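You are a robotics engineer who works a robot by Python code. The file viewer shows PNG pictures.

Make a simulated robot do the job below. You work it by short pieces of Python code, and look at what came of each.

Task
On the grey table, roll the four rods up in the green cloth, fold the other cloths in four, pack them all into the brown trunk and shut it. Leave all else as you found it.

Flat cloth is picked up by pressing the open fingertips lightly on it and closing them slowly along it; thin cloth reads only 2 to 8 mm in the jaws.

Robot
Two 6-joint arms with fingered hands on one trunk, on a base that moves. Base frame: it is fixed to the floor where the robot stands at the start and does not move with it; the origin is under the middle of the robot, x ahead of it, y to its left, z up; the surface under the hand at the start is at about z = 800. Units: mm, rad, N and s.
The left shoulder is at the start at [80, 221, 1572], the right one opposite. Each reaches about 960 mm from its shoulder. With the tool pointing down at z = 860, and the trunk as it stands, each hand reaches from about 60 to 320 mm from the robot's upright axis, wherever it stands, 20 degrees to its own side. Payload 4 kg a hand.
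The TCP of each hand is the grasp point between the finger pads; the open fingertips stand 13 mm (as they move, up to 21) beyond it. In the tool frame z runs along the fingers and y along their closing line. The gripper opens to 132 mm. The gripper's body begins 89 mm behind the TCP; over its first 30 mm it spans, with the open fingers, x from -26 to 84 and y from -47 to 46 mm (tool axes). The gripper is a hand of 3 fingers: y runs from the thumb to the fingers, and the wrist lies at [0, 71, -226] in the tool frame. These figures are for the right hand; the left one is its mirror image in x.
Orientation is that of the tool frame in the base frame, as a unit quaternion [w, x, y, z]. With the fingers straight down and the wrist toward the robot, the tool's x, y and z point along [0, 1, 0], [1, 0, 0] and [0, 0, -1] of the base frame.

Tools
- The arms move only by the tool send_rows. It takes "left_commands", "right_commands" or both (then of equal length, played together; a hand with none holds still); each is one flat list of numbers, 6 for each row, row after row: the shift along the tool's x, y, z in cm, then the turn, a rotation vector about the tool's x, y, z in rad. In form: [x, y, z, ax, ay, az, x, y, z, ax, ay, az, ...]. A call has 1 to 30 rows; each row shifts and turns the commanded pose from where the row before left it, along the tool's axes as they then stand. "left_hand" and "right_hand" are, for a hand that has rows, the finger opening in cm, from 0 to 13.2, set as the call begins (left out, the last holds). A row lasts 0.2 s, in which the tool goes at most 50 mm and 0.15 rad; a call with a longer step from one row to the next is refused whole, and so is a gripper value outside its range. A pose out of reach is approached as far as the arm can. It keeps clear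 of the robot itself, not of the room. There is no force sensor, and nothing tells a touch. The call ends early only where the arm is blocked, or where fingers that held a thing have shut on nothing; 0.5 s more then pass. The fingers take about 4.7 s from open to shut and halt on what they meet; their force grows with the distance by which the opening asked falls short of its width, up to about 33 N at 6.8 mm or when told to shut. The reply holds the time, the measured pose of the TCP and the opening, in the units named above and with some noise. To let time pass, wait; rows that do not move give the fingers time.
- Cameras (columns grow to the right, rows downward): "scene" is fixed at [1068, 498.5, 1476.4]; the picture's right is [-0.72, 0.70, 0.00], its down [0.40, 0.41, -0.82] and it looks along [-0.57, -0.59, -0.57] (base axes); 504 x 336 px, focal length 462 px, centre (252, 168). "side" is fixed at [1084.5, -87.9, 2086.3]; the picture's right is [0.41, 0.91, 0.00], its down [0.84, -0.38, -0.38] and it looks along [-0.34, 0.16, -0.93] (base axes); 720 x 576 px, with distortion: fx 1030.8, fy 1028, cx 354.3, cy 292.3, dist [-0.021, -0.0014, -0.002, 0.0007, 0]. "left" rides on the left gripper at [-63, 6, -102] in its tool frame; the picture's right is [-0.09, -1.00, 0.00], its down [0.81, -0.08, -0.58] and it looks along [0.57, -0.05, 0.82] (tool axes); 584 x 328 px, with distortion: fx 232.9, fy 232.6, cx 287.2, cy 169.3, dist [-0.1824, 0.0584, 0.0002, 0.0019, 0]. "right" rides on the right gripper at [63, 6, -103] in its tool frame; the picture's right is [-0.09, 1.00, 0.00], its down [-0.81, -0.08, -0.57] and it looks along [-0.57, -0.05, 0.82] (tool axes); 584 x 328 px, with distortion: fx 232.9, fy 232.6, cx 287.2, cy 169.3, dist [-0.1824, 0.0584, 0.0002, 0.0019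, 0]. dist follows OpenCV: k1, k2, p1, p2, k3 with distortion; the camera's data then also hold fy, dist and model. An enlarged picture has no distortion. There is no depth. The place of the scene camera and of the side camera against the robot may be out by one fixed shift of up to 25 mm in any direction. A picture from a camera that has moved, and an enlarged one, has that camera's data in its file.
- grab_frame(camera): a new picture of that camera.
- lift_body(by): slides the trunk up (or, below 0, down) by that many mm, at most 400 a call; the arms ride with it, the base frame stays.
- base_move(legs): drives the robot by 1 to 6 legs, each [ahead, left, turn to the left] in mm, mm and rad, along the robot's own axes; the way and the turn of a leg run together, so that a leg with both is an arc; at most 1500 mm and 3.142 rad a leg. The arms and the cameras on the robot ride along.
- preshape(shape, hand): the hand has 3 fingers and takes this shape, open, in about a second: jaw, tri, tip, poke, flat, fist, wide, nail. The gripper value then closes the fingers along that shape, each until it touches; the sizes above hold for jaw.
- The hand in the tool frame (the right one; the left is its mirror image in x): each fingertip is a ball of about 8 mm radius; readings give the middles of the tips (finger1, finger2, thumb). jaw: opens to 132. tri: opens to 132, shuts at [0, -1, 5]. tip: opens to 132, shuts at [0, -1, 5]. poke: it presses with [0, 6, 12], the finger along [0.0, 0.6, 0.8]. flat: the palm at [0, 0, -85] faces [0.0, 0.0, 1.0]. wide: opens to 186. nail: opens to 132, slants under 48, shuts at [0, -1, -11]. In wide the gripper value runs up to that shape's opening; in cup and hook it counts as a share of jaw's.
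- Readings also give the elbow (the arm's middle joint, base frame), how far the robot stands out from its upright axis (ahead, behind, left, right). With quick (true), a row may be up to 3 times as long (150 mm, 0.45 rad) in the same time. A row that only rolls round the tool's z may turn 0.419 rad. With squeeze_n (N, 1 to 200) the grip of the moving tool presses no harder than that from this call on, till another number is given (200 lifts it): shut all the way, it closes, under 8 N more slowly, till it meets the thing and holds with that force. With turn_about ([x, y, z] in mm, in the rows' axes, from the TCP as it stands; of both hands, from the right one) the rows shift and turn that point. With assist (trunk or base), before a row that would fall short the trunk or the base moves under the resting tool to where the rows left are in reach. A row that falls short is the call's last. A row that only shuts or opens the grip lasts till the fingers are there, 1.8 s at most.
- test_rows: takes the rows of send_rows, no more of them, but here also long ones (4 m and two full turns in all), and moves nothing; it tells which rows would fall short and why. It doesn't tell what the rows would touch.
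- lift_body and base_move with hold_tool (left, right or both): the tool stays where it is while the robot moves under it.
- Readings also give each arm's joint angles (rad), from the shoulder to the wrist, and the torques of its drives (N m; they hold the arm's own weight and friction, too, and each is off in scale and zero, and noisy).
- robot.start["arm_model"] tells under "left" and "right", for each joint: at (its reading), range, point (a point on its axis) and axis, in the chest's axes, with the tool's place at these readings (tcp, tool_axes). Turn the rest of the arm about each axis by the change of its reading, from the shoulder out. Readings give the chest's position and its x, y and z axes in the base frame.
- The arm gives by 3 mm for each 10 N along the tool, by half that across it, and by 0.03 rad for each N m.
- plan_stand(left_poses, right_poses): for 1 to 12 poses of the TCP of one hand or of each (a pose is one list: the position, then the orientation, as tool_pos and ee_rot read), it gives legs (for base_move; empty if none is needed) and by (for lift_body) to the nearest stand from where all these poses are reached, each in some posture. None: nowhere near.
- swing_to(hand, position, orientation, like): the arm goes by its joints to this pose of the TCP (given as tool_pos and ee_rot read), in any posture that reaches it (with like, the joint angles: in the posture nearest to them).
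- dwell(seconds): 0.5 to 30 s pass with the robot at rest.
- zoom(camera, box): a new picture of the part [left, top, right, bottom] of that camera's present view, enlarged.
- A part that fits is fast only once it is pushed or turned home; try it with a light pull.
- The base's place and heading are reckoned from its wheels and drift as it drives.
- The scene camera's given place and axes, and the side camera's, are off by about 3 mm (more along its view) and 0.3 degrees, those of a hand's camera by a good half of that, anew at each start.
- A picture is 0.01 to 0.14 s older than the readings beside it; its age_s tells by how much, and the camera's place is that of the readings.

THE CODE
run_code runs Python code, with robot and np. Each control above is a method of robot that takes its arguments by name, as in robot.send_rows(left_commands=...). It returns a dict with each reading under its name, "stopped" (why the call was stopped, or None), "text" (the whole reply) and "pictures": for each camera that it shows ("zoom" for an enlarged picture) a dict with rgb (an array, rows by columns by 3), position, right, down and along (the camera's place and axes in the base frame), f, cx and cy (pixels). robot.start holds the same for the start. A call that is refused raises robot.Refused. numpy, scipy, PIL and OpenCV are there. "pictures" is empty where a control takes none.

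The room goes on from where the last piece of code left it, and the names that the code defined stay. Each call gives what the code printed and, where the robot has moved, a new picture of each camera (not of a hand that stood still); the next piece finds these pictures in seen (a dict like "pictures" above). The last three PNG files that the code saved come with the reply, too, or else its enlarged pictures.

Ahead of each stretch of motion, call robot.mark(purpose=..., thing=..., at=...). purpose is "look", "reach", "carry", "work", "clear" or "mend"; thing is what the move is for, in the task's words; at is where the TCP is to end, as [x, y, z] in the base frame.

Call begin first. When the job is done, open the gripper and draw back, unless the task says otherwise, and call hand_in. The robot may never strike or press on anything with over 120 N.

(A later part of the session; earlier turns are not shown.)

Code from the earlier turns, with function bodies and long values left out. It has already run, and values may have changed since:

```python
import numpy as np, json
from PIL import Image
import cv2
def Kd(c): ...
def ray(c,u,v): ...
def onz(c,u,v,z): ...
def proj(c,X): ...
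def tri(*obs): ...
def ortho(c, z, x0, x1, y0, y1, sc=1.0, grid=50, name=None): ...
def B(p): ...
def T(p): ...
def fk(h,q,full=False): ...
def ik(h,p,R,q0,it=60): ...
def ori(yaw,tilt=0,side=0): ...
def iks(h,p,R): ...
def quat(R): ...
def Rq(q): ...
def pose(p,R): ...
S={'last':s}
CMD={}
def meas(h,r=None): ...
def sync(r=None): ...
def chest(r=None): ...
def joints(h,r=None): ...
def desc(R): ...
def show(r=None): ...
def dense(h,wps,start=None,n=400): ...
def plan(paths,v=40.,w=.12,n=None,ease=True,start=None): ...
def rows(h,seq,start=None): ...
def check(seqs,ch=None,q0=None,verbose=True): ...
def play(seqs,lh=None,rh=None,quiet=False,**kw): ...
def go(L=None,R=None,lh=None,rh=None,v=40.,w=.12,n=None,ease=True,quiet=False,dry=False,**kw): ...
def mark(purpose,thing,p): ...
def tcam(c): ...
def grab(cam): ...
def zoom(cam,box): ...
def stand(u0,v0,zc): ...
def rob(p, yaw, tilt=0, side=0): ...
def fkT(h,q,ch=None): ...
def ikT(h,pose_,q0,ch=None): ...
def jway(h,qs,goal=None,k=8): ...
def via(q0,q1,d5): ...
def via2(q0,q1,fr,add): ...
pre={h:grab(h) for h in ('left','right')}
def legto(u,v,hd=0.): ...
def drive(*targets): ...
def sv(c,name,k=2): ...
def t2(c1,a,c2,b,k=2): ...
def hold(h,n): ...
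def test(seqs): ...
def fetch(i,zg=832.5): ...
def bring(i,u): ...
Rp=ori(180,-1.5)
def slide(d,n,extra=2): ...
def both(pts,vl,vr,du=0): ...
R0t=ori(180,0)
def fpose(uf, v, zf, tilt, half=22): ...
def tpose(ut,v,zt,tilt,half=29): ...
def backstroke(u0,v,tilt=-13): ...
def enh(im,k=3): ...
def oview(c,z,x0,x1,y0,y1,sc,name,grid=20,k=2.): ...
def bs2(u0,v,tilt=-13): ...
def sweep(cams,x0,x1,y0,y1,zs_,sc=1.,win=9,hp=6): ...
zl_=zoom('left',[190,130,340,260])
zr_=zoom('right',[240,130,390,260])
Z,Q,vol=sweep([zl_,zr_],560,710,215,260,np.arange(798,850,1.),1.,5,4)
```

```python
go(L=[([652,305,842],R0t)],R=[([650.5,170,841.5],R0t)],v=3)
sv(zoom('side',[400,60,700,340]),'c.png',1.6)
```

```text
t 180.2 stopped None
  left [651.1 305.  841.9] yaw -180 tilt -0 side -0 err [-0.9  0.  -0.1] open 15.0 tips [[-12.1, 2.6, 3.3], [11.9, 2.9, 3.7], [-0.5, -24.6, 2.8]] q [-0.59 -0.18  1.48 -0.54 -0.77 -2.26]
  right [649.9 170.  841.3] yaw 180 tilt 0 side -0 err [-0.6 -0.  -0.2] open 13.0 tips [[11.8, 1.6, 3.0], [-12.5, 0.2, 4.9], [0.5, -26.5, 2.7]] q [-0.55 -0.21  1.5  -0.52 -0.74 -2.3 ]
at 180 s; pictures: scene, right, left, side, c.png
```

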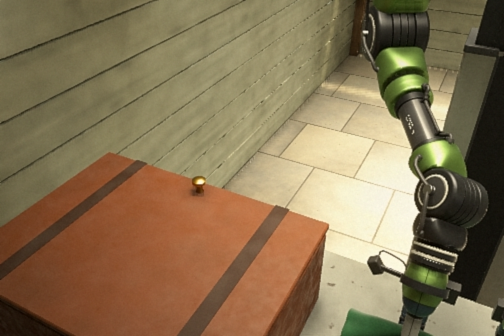

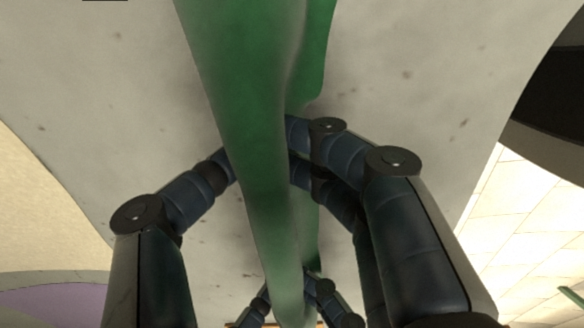

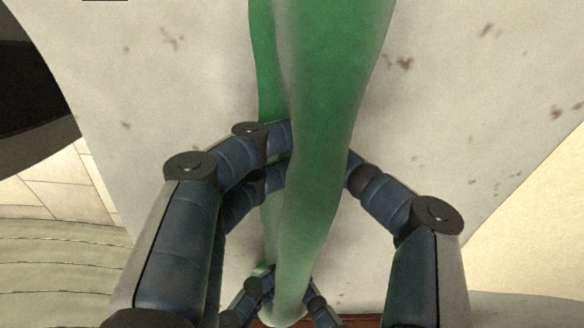

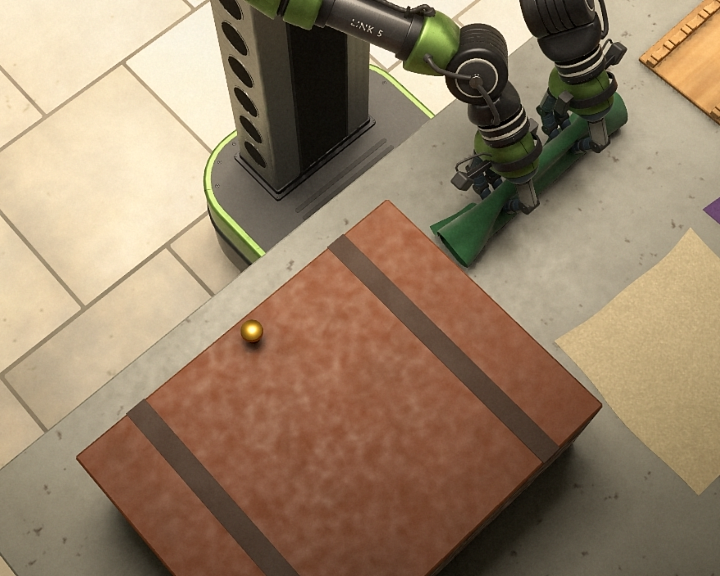

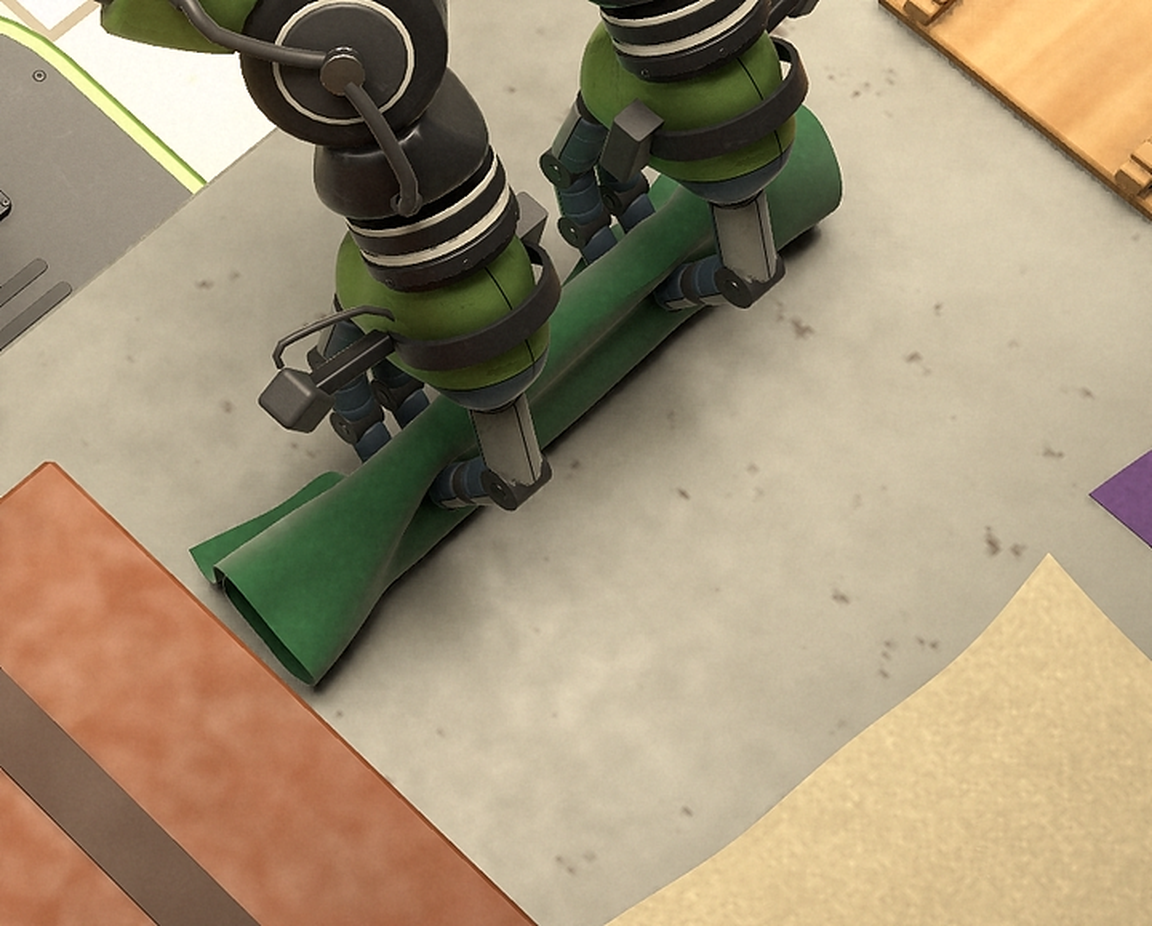

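```python
mark('work','green cloth',[615,305,838])
def two(pts): return dict(L=[([p[0],305,p[1]],ori(180,p[2] if len(p)>2 else 0)) for p in pts],R=[([p[0]-1.5,170,p[1]-.5],ori(180,p[2] if len(p)>2 else 0)) for p in pts])
go(**two([(668,862),(680,874)]),v=9)
sv(zoom('side',[400,60,700,340]),'c.png',1.6);sv(zoom('scene',[310,250,460,336]),'a.png',2)
```

```text
t 182.3 stopped None
  left [679.5 305.  874.2] yaw -180 tilt -0 side 0 err [-0.5  0.   0.2] open 14.8 tips [[-12.1, 2.6, 3.3], [11.9, 2.9, 3.7], [-0.5, -24.6, 2.8]] q [-0.54 -0.15  1.55 -0.47 -0.84 -2.38]
  right [678.1 170.4 873.3] yaw 180 tilt -0 side -0 err [-0.4  0.4 -0.2] open 9.5 tips [[11.9, 0.2, 5.3], [-11.6, 0.3, 5.8], [-0.1, -26.8, 3.7]] q [-0.5  -0.17  1.57 -0.45 -0.82 -2.42]
at 182 s; pictures: scene, right, left, side, c.png, a.png
```

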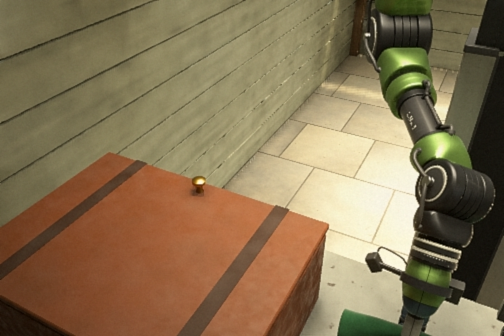

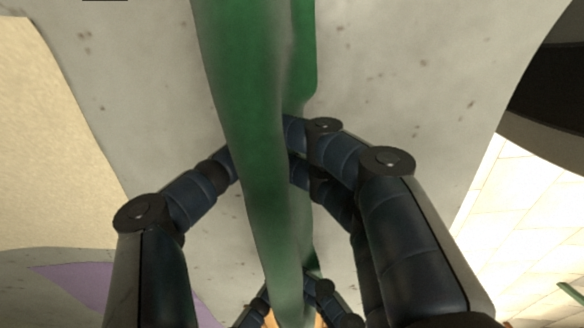

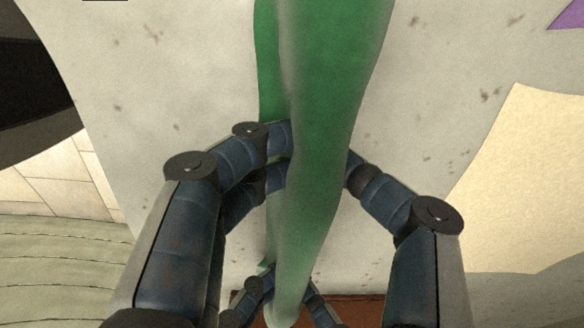

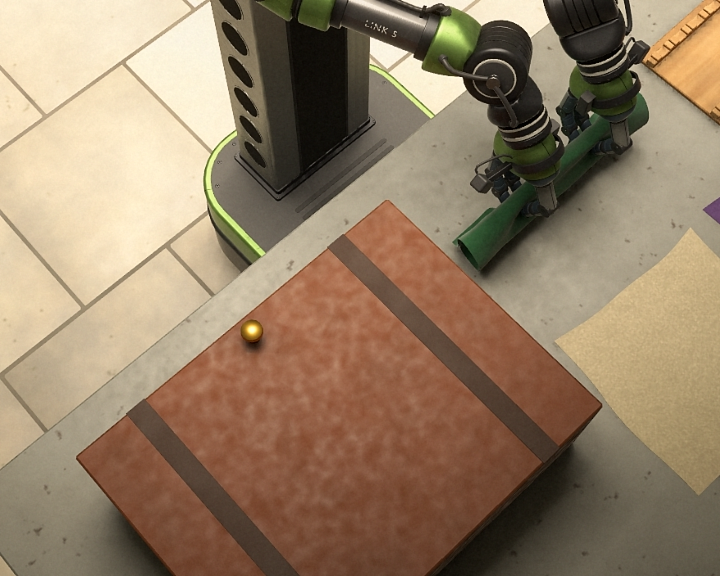

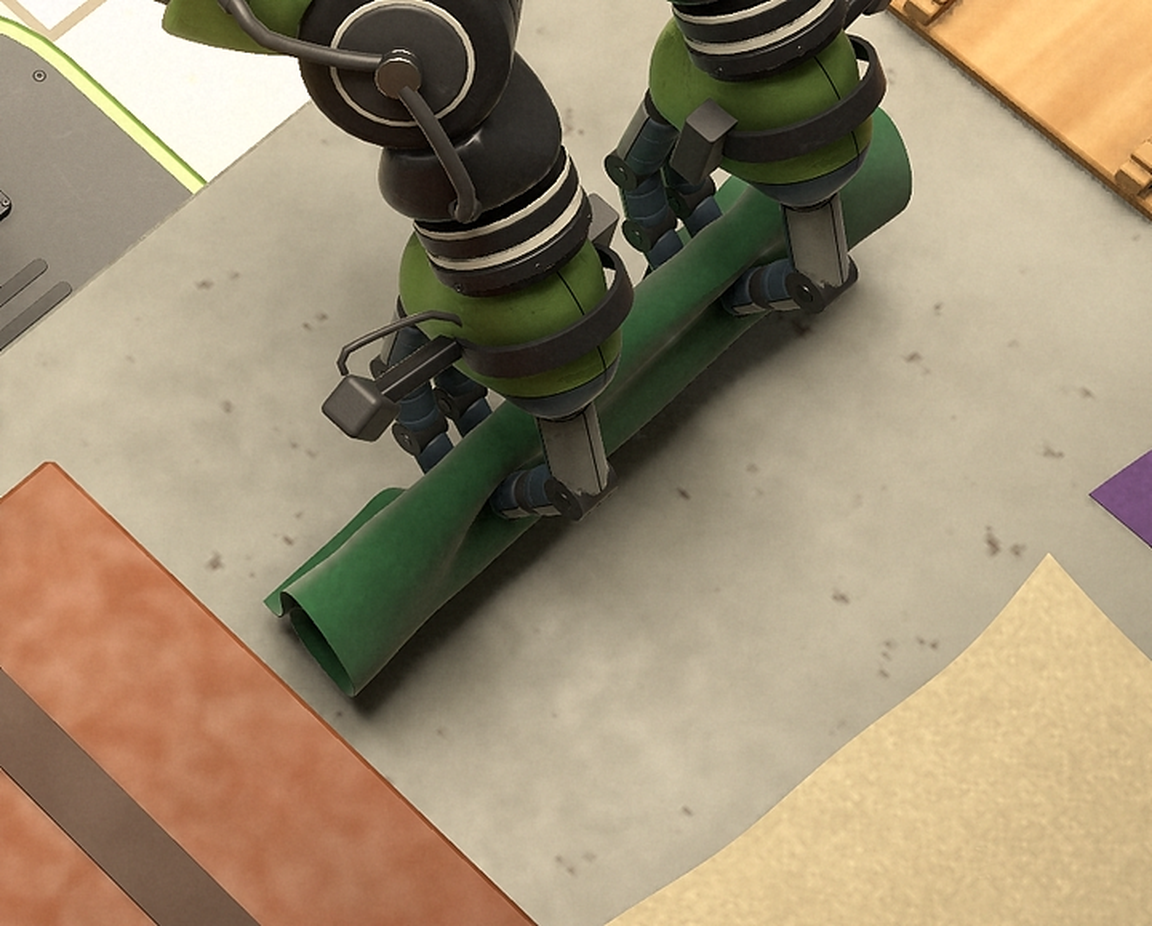

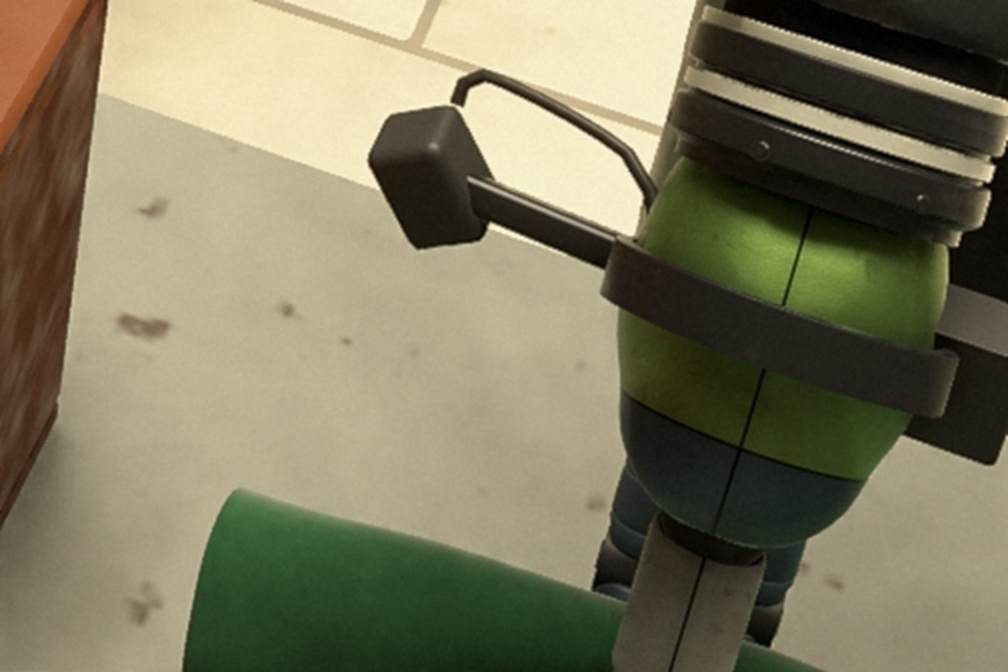

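```python
go(**two([(672,860,8),(656,845,15),(638,836,22),(622,831,25)]),v=9,w=.06)
sv(zoom('side',[370,30,670,310]),'c.png',1.6)
```

```text
t 185.1 stopped None
  left [621.7 304.8 832.5] yaw -180 tilt 25 side -0 err [-0.3 -0.2  1.5] open 13.2 tips [[-12.0, 3.3, 5.2], [12.0, 2.5, 4.4], [-0.2, -25.1, 3.6]] q [-0.92 -0.32  1.39 -1.42 -0.82 -1.27]
  right [620.4 170.5 832.5] yaw 180 tilt 25 side -0 err [-0.1  0.5  2. ] open 10.2 tips [[11.8, 1.4, 5.1], [-11.6, 0.3, 5.8], [-0.2, -24.7, 3.3]] q [-0.89 -0.34  1.4  -1.45 -0.8  -1.26]
at 185 s; pictures: scene, right, left, side, c.png
```

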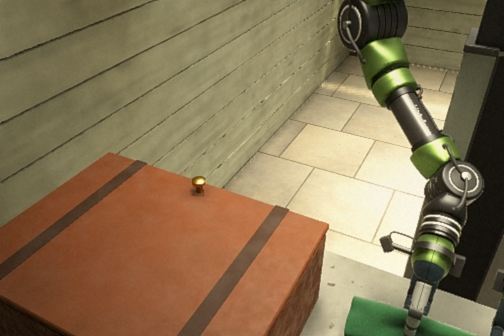

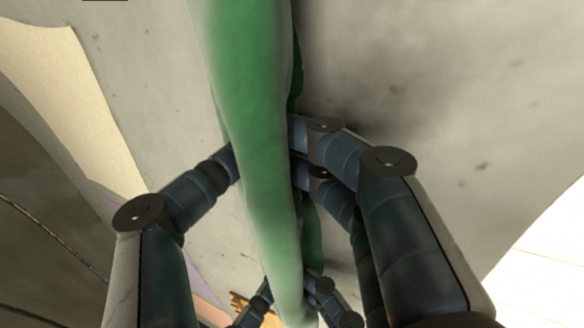

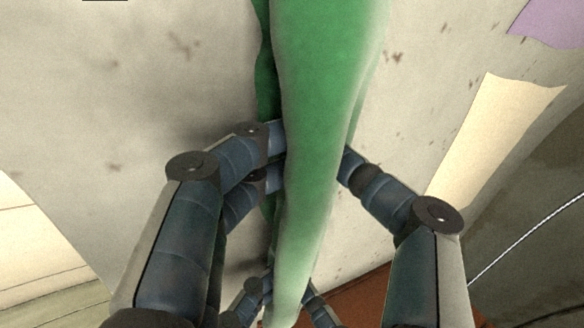

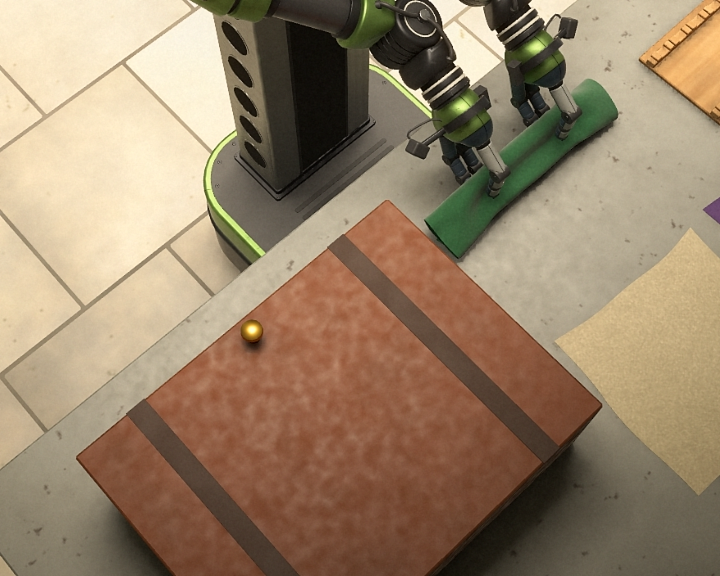

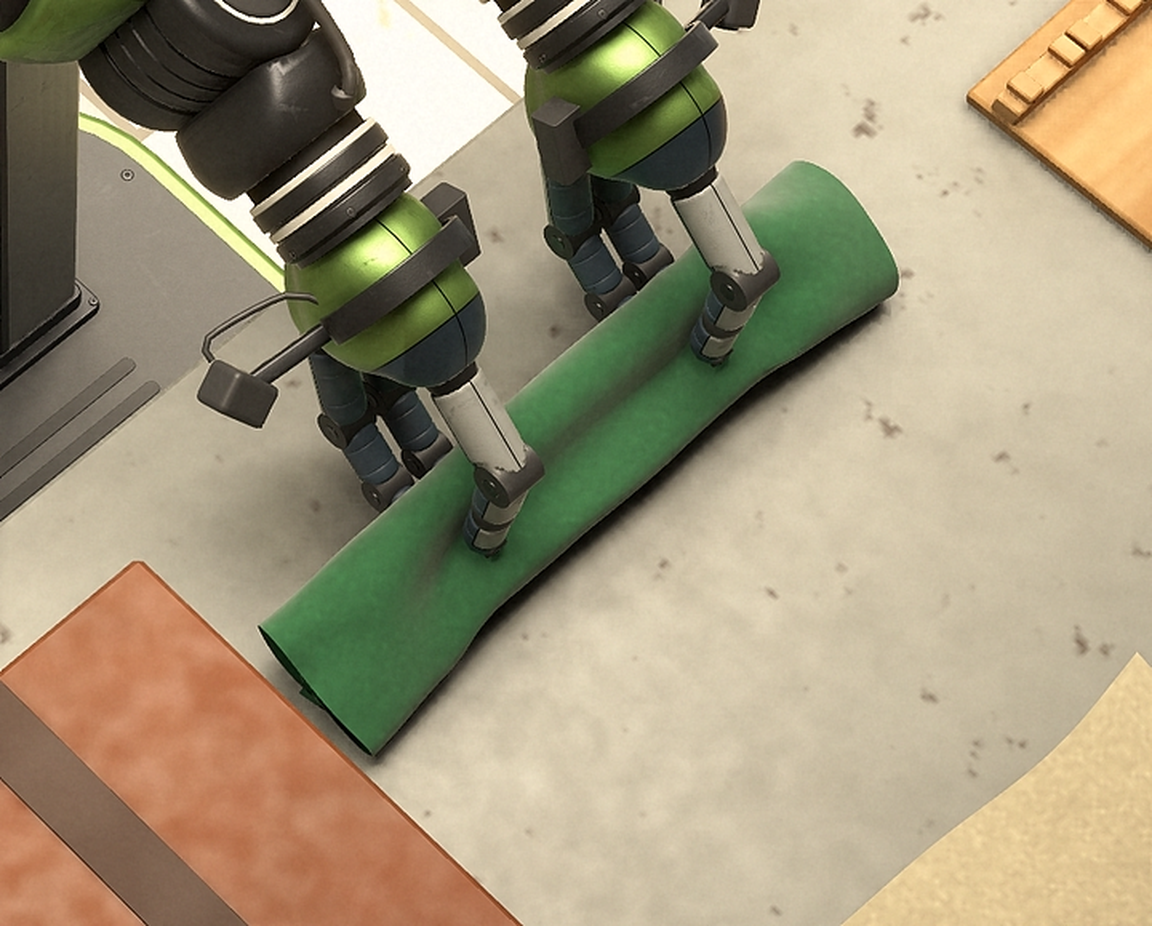

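```python
mark('clear','green cloth',[590,305,890])
go(**two([(619,833,24),(612,835,22)]),lh=56,rh=56,n=8,quiet=True)
go(**two([(600,850,18),(598,880,8),(615,905,0)]),v=14)
sv(zoom('side',[370,30,670,310]),'c.png',1.6)
cl=grab('left');cr=grab('right')
oview(cl,812,520,740,40,440,2.6,'a.png',10,.5);oview(cr,812,520,740,40,440,2.6,'b.png',10,.5);
```

```text
t 189.5 stopped None
  left [614.3 304.8 905.7] yaw 180 tilt -0 side -0 err [-0.7 -0.2  0.7] open 56.5 tips [[-12.5, 35.8, 5.2], [12.0, 36.6, 4.9], [-0.4, -36.9, 4.5]] q [-0.67 -0.31  1.78 -0.51 -0.96 -2.29]
  right [612.9 169.7 904.9] yaw 180 tilt 0 side -0 err [-0.6 -0.3  0.4] open 56.2 tips [[12.0, 35.5, 4.6], [-12.3, 36.1, 5.3], [-0.2, -37.0, 3.7]] q [-0.63 -0.34  1.8  -0.5  -0.93 -2.32]
at 190 s; pictures: scene, right, left, side, c.png, a.png, b.png
```

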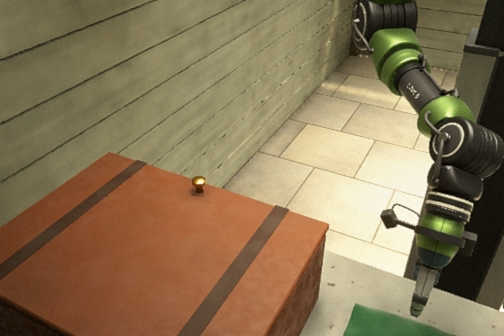

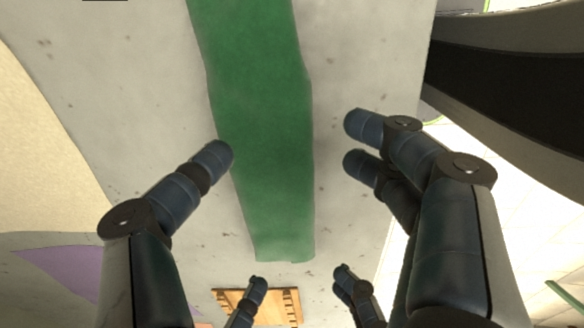

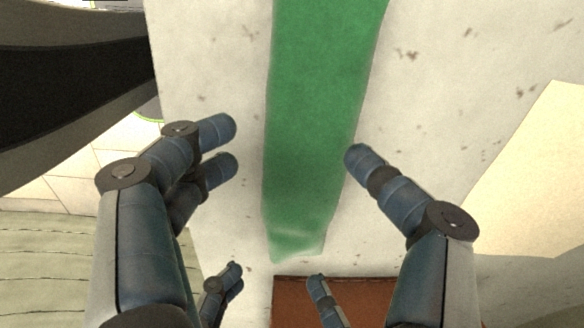

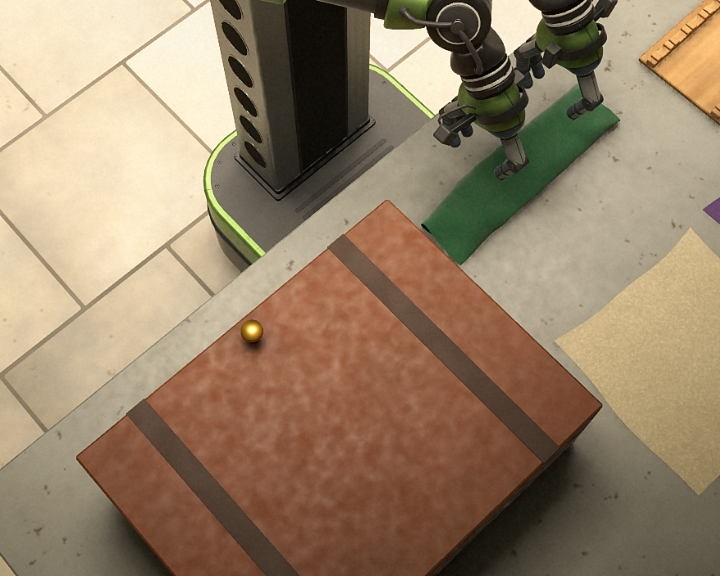

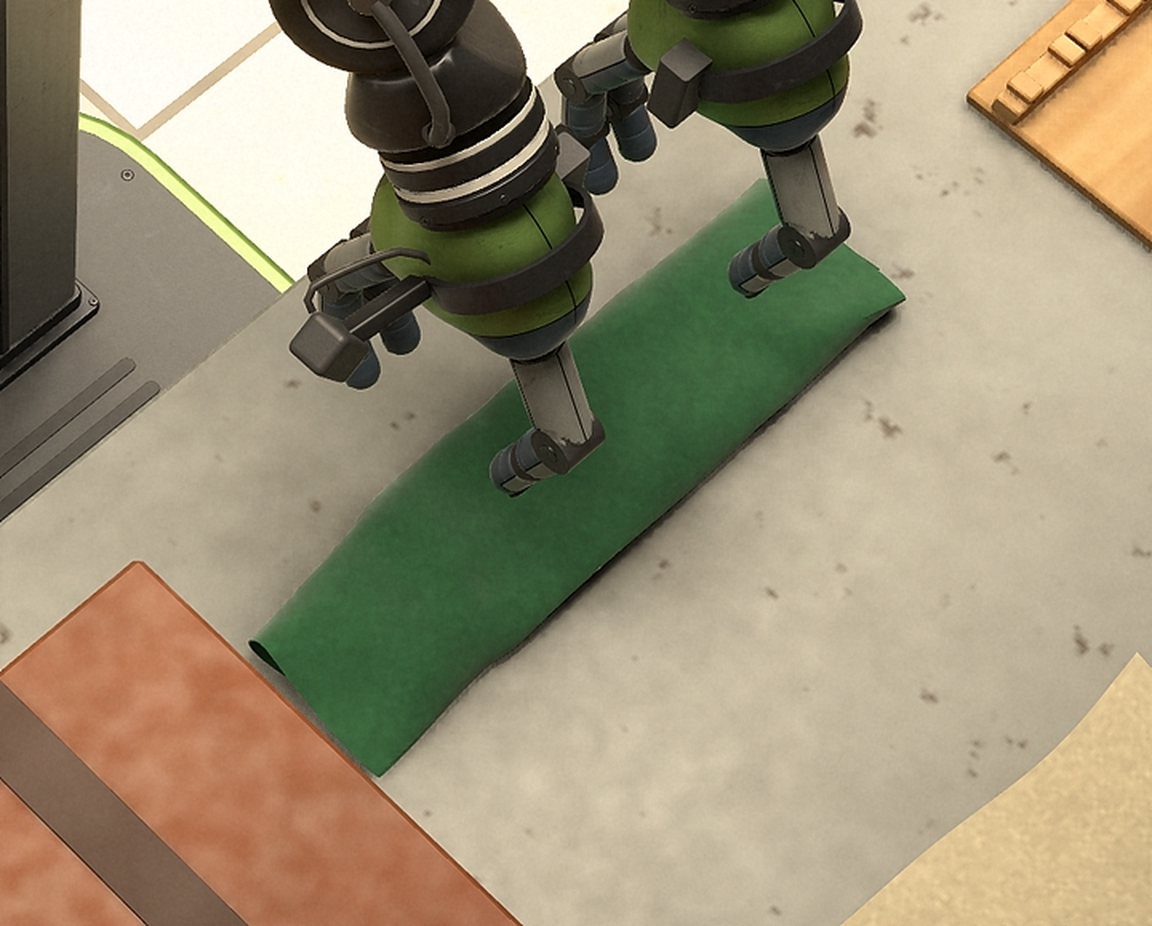

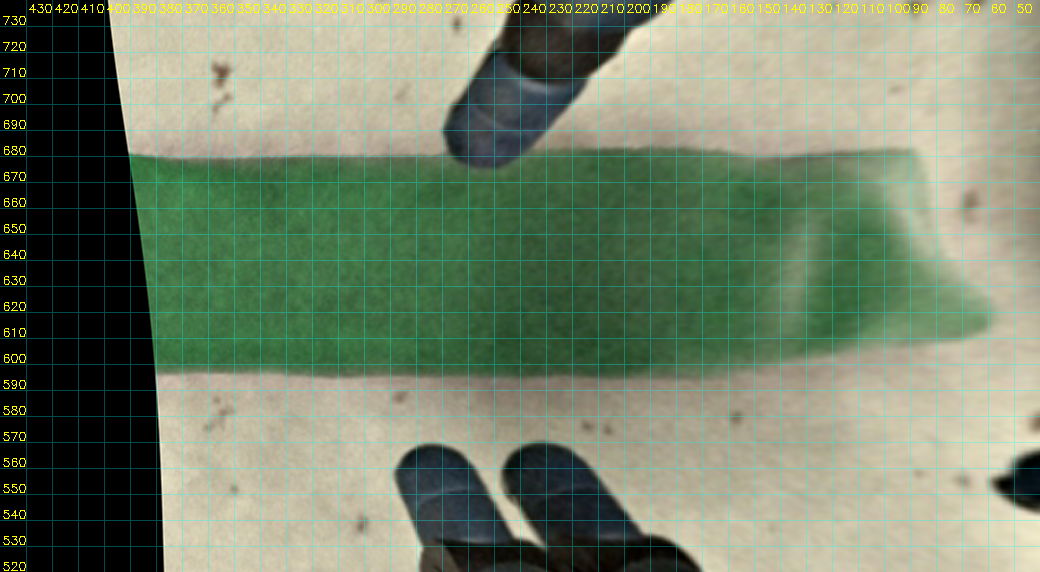

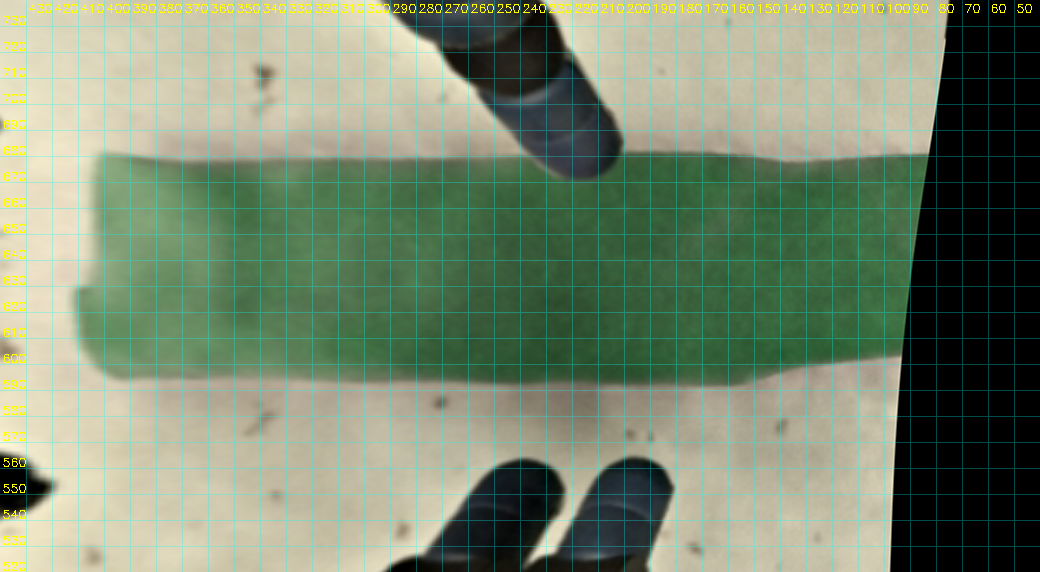

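```python
c=pre['right'];sv(c,'a.png',2)
print(proj(c,[[520,1060,400],[520,1060,0],[520,250,0],[520,250,700],[490,1095,800]]).round(0))
def reachable(ch,items,q0=None):
    for h,p,R in items:
        q,e=ikT(h,(np.array(p,float),R),joints(h) if q0 is None else q0[h],ch)
        print(h,p,desc(R),'err %.1f'%e,q.round(2))
ch=stand(430,213,1471)
reachable(ch,[('left',[1095,305,813],Rp),('right',[1093,108,813],Rp),('left',[985,305,930],Rp),('right',[985,108,930],Rp),('left',[872,318,818],Rp),('right',[868,118,818],Rp),
  ('right',[920,105,813],ori(90)),('right',[920,215,925],ori(90)),('right',[920,335,820],ori(90)),('left',[920,330,813],ori(-90)),('left',[920,215,925],ori(-90)),('left',[920,100,820],ori(-90))])
```

```text
[[433. 245.]
 [407. 199.]
 [332. 127.]
 [367. 226.]
 [484. 316.]]
left [1095, 305, 813] yaw 180 tilt -2 side 0 err 0.0 [-0.24  0.51  0.81 -0.24 -0.67 -2.76]
right [1093, 108, 813] yaw 180 tilt -2 side 0 err 0.0 [-0.22  0.49  0.84 -0.22 -0.68 -2.8 ]
left [985, 305, 930] yaw 180 tilt -2 side 0 err 0.0 [-0.3   0.14  1.69 -0.2  -1.19 -2.82]
right [985, 108, 930] yaw 180 tilt -2 side 0 err 0.0 [-0.27  0.13  1.7  -0.18 -1.19 -2.85]
left [872, 318, 818] yaw 180 tilt -2 side 0 err 0.0 [-0.37 -0.16  1.69 -0.29 -0.92 -2.67]
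right [868, 118, 818] yaw 180 tilt -2 side 0 err 0.0 [-0.4  -0.16  1.69 -0.31 -0.93 -2.63]
right [920, 105, 813] yaw 90 tilt 0 side 0 err 0.0 [-0.42  0.21  1.26 -0.64 -1.75 -1.18]
right [920, 215, 925] yaw 90 tilt 0 side 0 err 25.2 [-0.62  0.34  1.39 -0.64 -2.01 -1.18]
right [920, 335, 820] yaw 90 tilt 0 side 0 err 1.3 [-0.79  0.81  0.26 -0.47 -1.61 -0.67]
left [920, 330, 813] yaw -90 tilt 0 side 0 err 0.0 [-0.4   0.19  1.27 -0.64 -1.74 -1.19]
left [920, 215, 925] yaw -90 tilt 0 side 0 err 24.7 [-0.61  0.33  1.4  -0.65 -2.01 -1.19]
left [920, 100, 820] yaw -90 tilt 0 side 0 err 0.0 [-0.78  0.74  0.41 -0.48 -1.67 -0.71]
at 190 s; pictures: a.png
```

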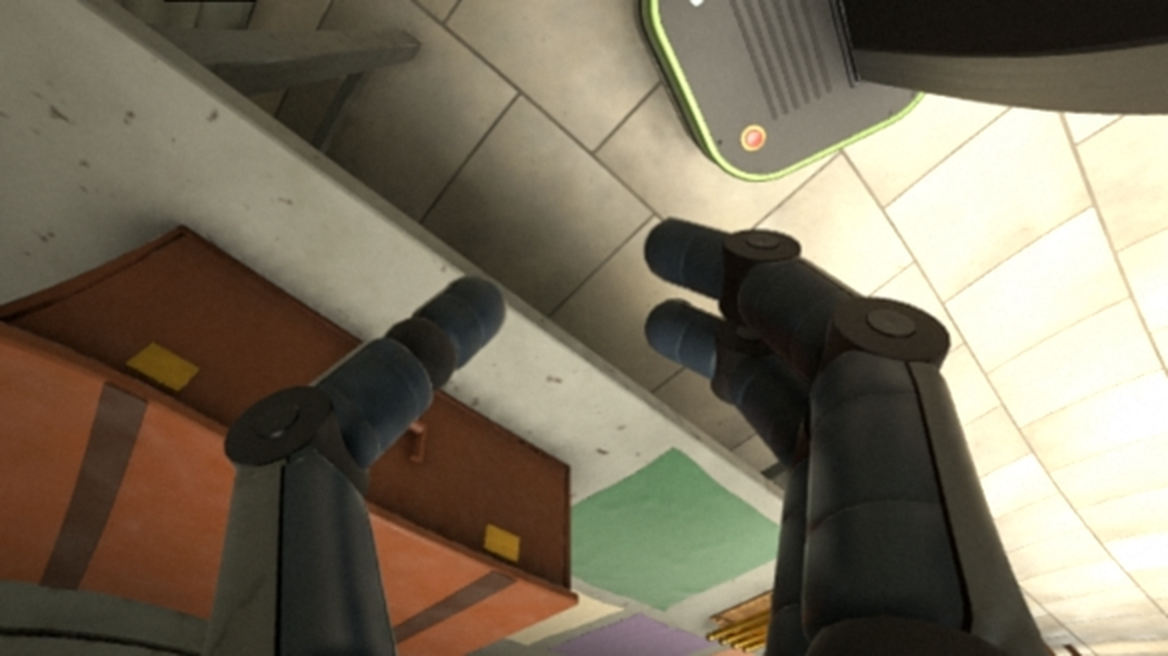

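```python
c=pre['right'];print('right leg foot',onz(c,208,22,0).round(0),'dark thing',onz(c,386,234,0).round(0),[ (p+r_*(540-p[0])/r_[0]).round(0) for p,r_ in [ray(c,386,234)]])
Image.fromarray(c['rgb'][190:290,340:440]).resize((900,900),Image.BICUBIC).save('a.png')
# hands to where they will stand over the beige cloth's far corners once the body has moved (+170 ahead, -27 left, -100 down)
mark('reach','beige cloth',[1085,305,870])
sq=plan({'left':[([740,322,975],ori(180,3)),([885,332,1000],R0t)],'right':[([740,150,975],ori(180,3)),([885,140,1000],R0t)]},v=42)
check(sq);test(sq)
```

```text
right leg foot [ 525. -554.    0.] dark thing [ 840. 1272.    0.] [array([540., 434., 625.])]
left 9 rows; ik err 0.0 margins [1.24 0.87 0.76 2.38 0.97 0.18] max dq 0.11 end [-0.27  0.32  1.36 -0.21 -1.01 -2.82]
right 9 rows; ik err 0.0 margins [1.28 0.84 0.74 2.4  0.98 0.14] max dq 0.11 end [-0.24  0.3   1.38 -0.18 -1.01 -2.86]
every row is in reach
at 190 s; pictures: scene, side, a.png
```

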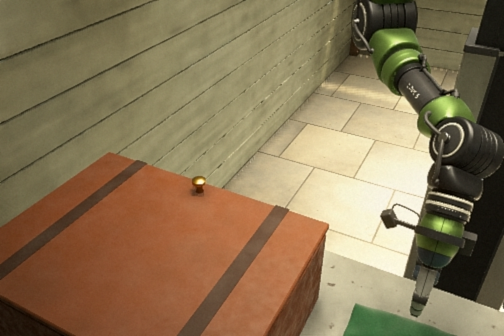

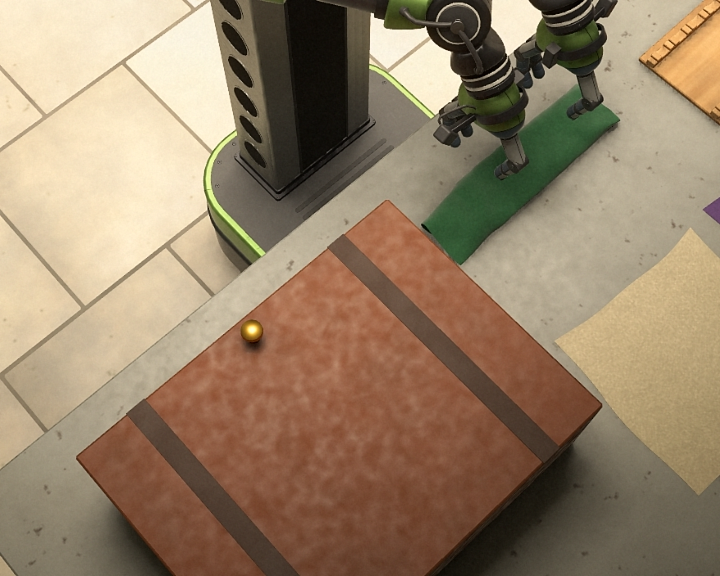

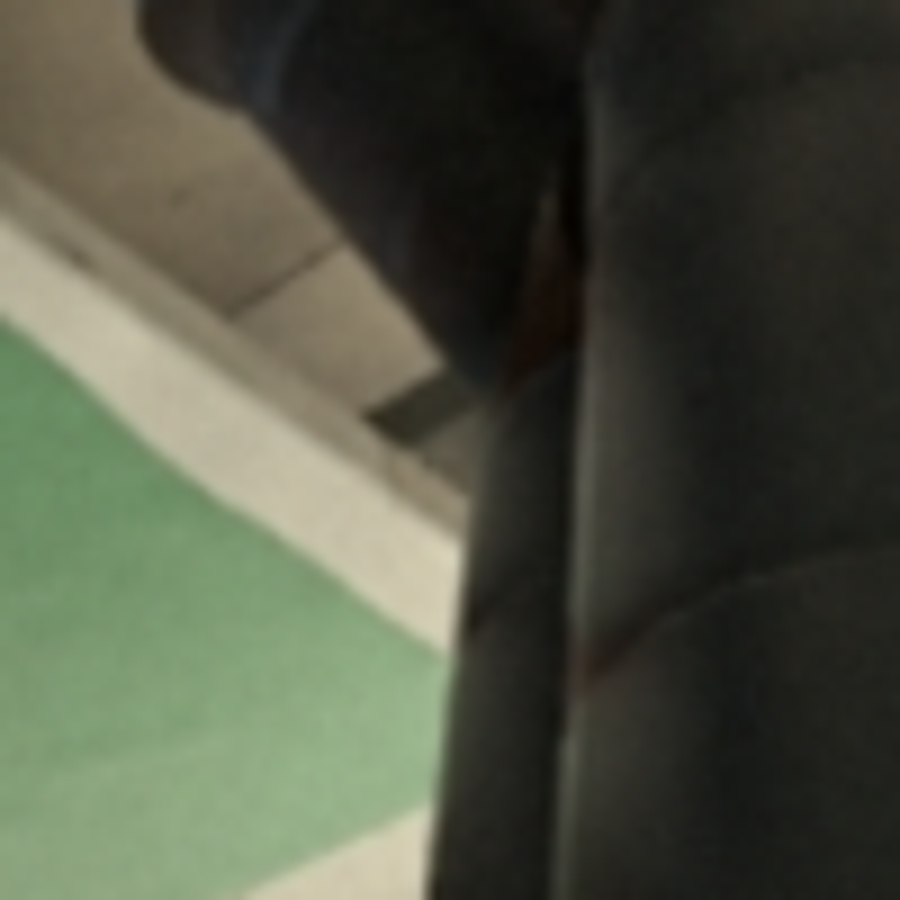

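```python
play(sq,lh=24,rh=24,quiet=True)
r=drive((430,213))
r=robot.lift_body(by=-100);sync(r);show()
cl=grab('left');cr=grab('right')
oview(cl,802,820,1150,40,400,2.6,'a.png',10,.3);oview(cr,802,820,1150,40,400,2.6,'b.png',10,.3);
```

```text
base [432.1 215.5   0. ] 0.11
t 194.5 stopped None
  left [1054.5  304.7 1001.1] yaw -180 tilt 0 side -0 err [0. 0. 0.] open 23.8 tips [[-13.1, 19.7, 4.7], [12.2, 19.4, 5.4], [-0.5, -21.7, 3.0]] q [-0.28  0.29  1.4  -0.21 -1.02 -2.82]
  right [1055.1  112.5 1001.1] yaw -180 tilt 0 side -0 err [0. 0. 0.] open 23.5 tips [[12.8, 19.3, 4.6], [-12.4, 19.8, 5.1], [0.9, -21.1, 4.2]] q [-0.24  0.28  1.42 -0.19 -1.02 -2.86]
t 196.5 stopped None
  left [1054.8  304.2  901.4] yaw -180 tilt 0 side -0 err [0. 0. 0.] open 23.8 tips [[-13.1, 19.7, 4.7], [12.2, 19.4, 5.4], [-0.5, -21.7, 3.0]] q [-0.28  0.29  1.4  -0.21 -1.02 -2.82]
  right [1055.2  112.1  901. ] yaw -180 tilt 0 side -0 err [0. 0. 0.] open 23.5 tips [[12.8, 19.3, 4.6], [-12.4, 19.8, 5.1], [0.9, -21.1, 4.2]] q [-0.24  0.28  1.42 -0.18 -1.02 -2.86]
at 196 s; pictures: scene, right, left, side, a.png, b.png
```

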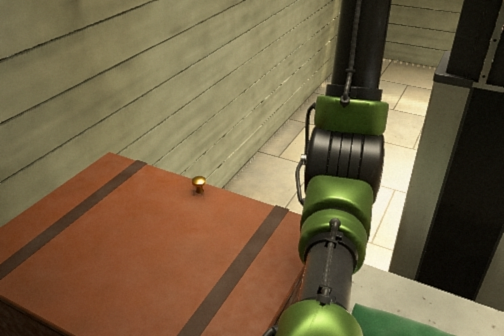

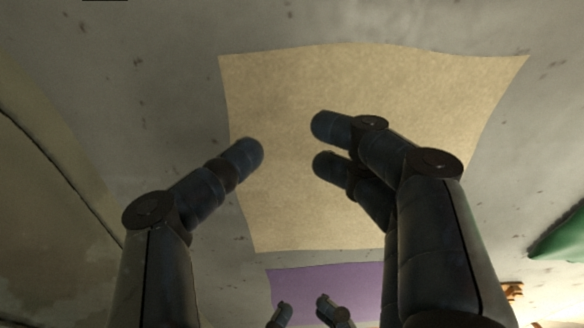

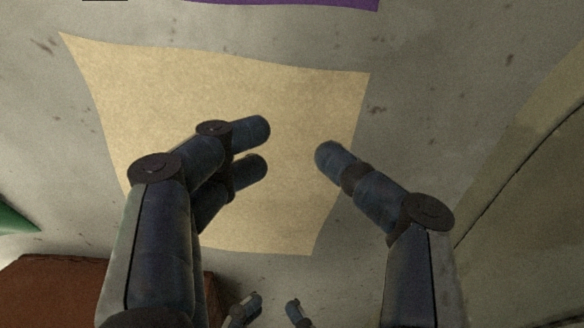

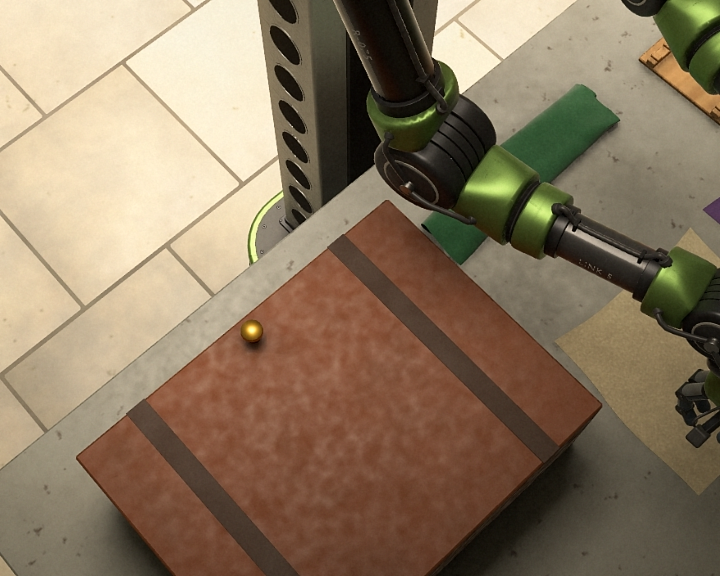

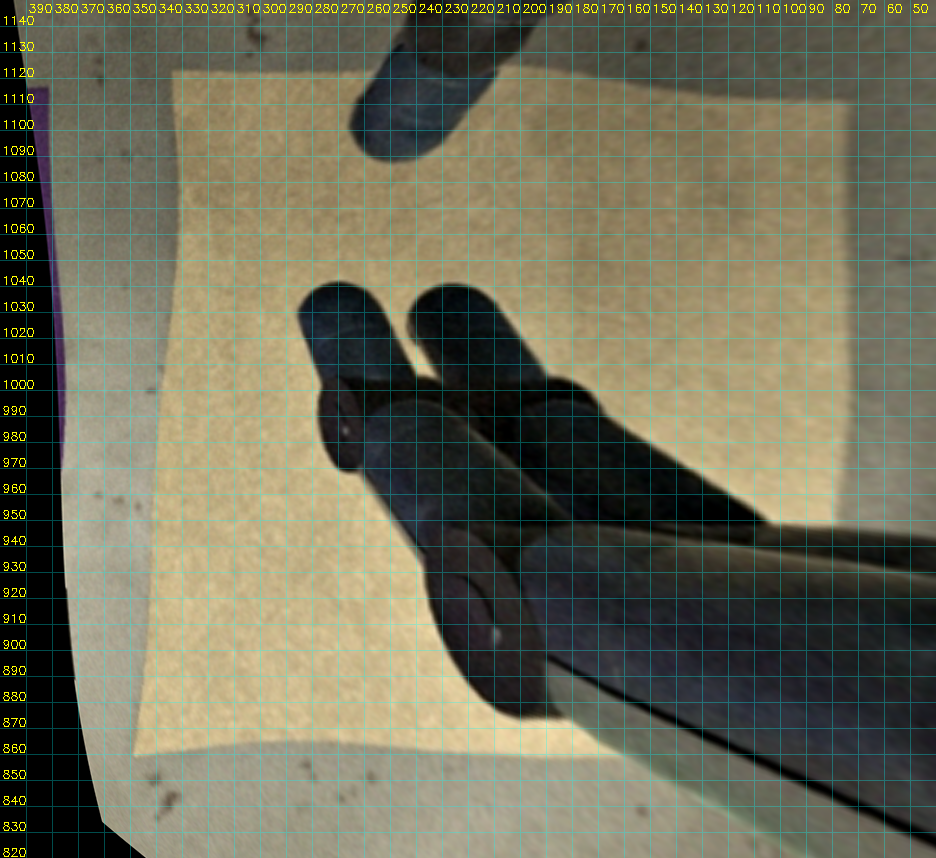

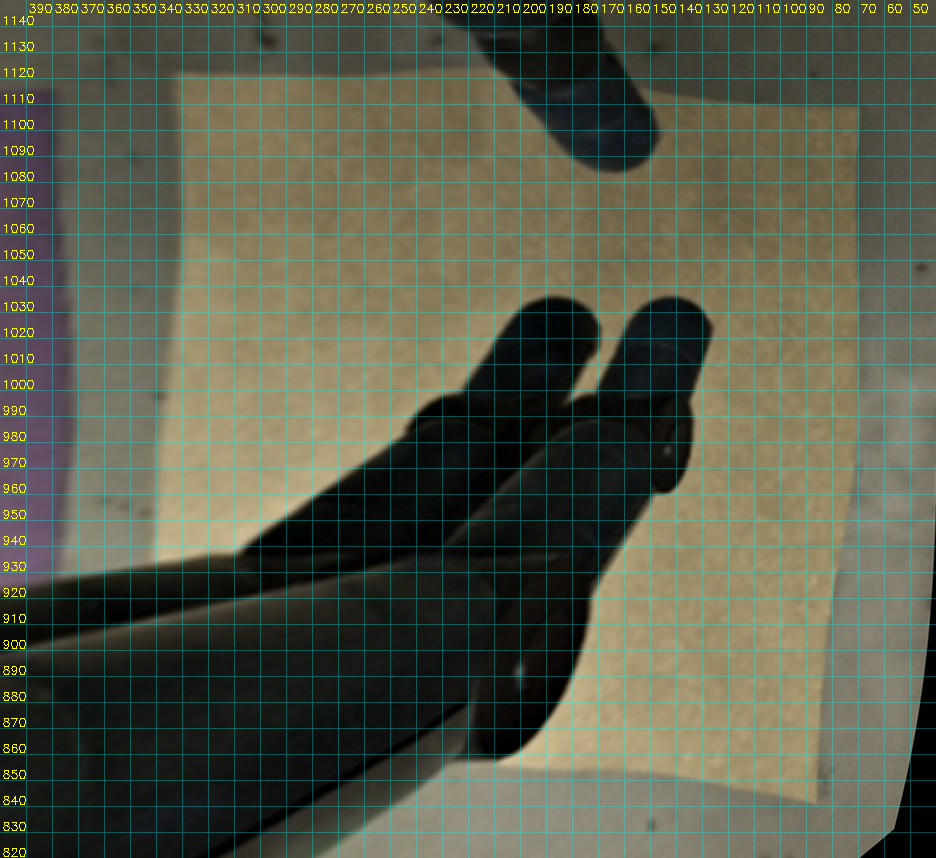

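```python
RL=ori(183,-1.5);RR=ori(181,-1.5)
def edge_pinch(EL,ER,RL,RR,zc=813.2):
    # EL, ER: points of the edge (u,v) under the thumbs
    P={}
    for h,E,R in (('left',EL,RL),('right',ER,RR)):
        if E is None: continue
        y=R[:,1].copy();y[2]=0;y/=np.linalg.norm(y)
        P[h]=(np.array([E[0],E[1],zc])+y*21.5,R,y)
    up={h:[(p+[0,0,22],R)] for h,(p,R,y) in P.items()}
    play(plan(up,v=32),quiet=True)
    # take out what the arms are off by, in the plane
    for h in P:
        e=meas(h)[0]-CMD[h][0];e[2]=0;P[h]=(P[h][0]-np.clip(e,-2,2),)+P[h][1:]
    r=play(plan({h:[(p,R)] for h,(p,R,y) in P.items()},v=12))
    return P
def shut(P,d=12,n=4,sq=25):
    k={('lh' if h=='left' else 'rh'):0 for h in P}
    return play(slide({h:y*d for h,(p,R,y) in P.items()},n),squeeze_n=sq,**k)
mark('reach','beige cloth',[1100,298,813])
P=edge_pinch((1121.5,298),(1110,106),RL,RR)
```

```text
t 199.1 stopped None
  left [1100.4  297.   814.8] yaw -177 tilt -1 side 0 err [0.3 0.4 1.6] open 24.0 tips [[-13.1, 19.7, 4.7], [12.2, 19.4, 5.4], [-0.5, -21.7, 3.0]] q [-0.27  0.52  0.79 -0.31 -0.69 -2.65]
  right [1089.4  105.8  815. ] yaw -179 tilt -1 side -0 err [0.8 0.5 1.8] open 23.5 tips [[12.8, 19.3, 4.6], [-12.4, 19.8, 5.1], [0.9, -21.1, 4.2]] q [-0.21  0.44  0.93 -0.2  -0.71 -2.84]
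at 199 s; pictures: scene, right, left, side
```

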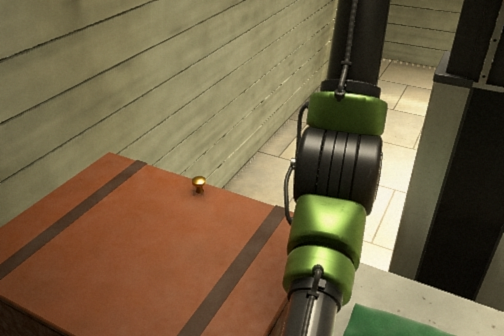

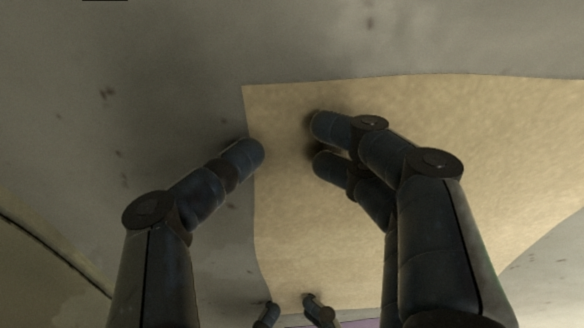

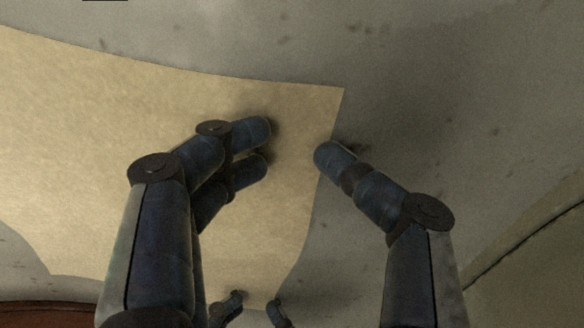

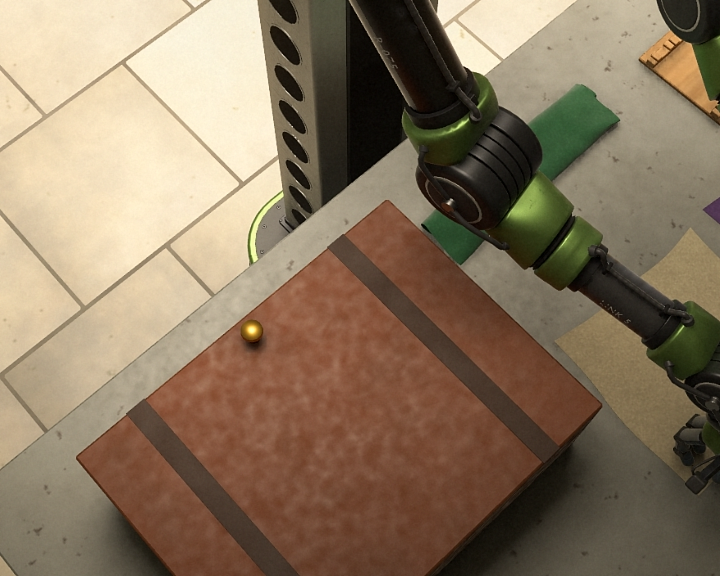

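```python
def tipview(h,name,z=802.,span=60):
    p,R=meas(h);tips=np.array(S['last'][h+'_fingertips'])@R.T+p
    c=grab(h);uv=proj(c,[p*[1,1,0]+[0,0,z]])[0]
    zc=zoom(h,[max(0,uv[0]-90),max(0,uv[1]-70),uv[0]+90,uv[1]+70])
    im=zc['rgb'].copy();im=cv2.resize(im,None,fx=2,fy=2,interpolation=cv2.INTER_CUBIC)
    for t in tips:
        a=proj(zc,[[t[0],t[1],z],t])*2+.5
        cv2.drawMarker(im,tuple(a[0].astype(int).tolist()),(255,0,0),0,14,1);cv2.circle(im,tuple(a[1].astype(int).tolist()),4,(0,255,255),1)
    Image.fromarray(im).save(name);return tips
print(tipview('left','a.png').round(1),tipview('right','b.png').round(1))
```

```text
[[1080.   309.1  810.6]
 [1081.5  283.9  809.9]
 [1122.   298.5  811.2]] [[1070.2   92.8  810.9]
 [1069.4  118.   810.3]
 [1110.4  105.2  810.3]]
at 199 s; pictures: a.png, b.png
```

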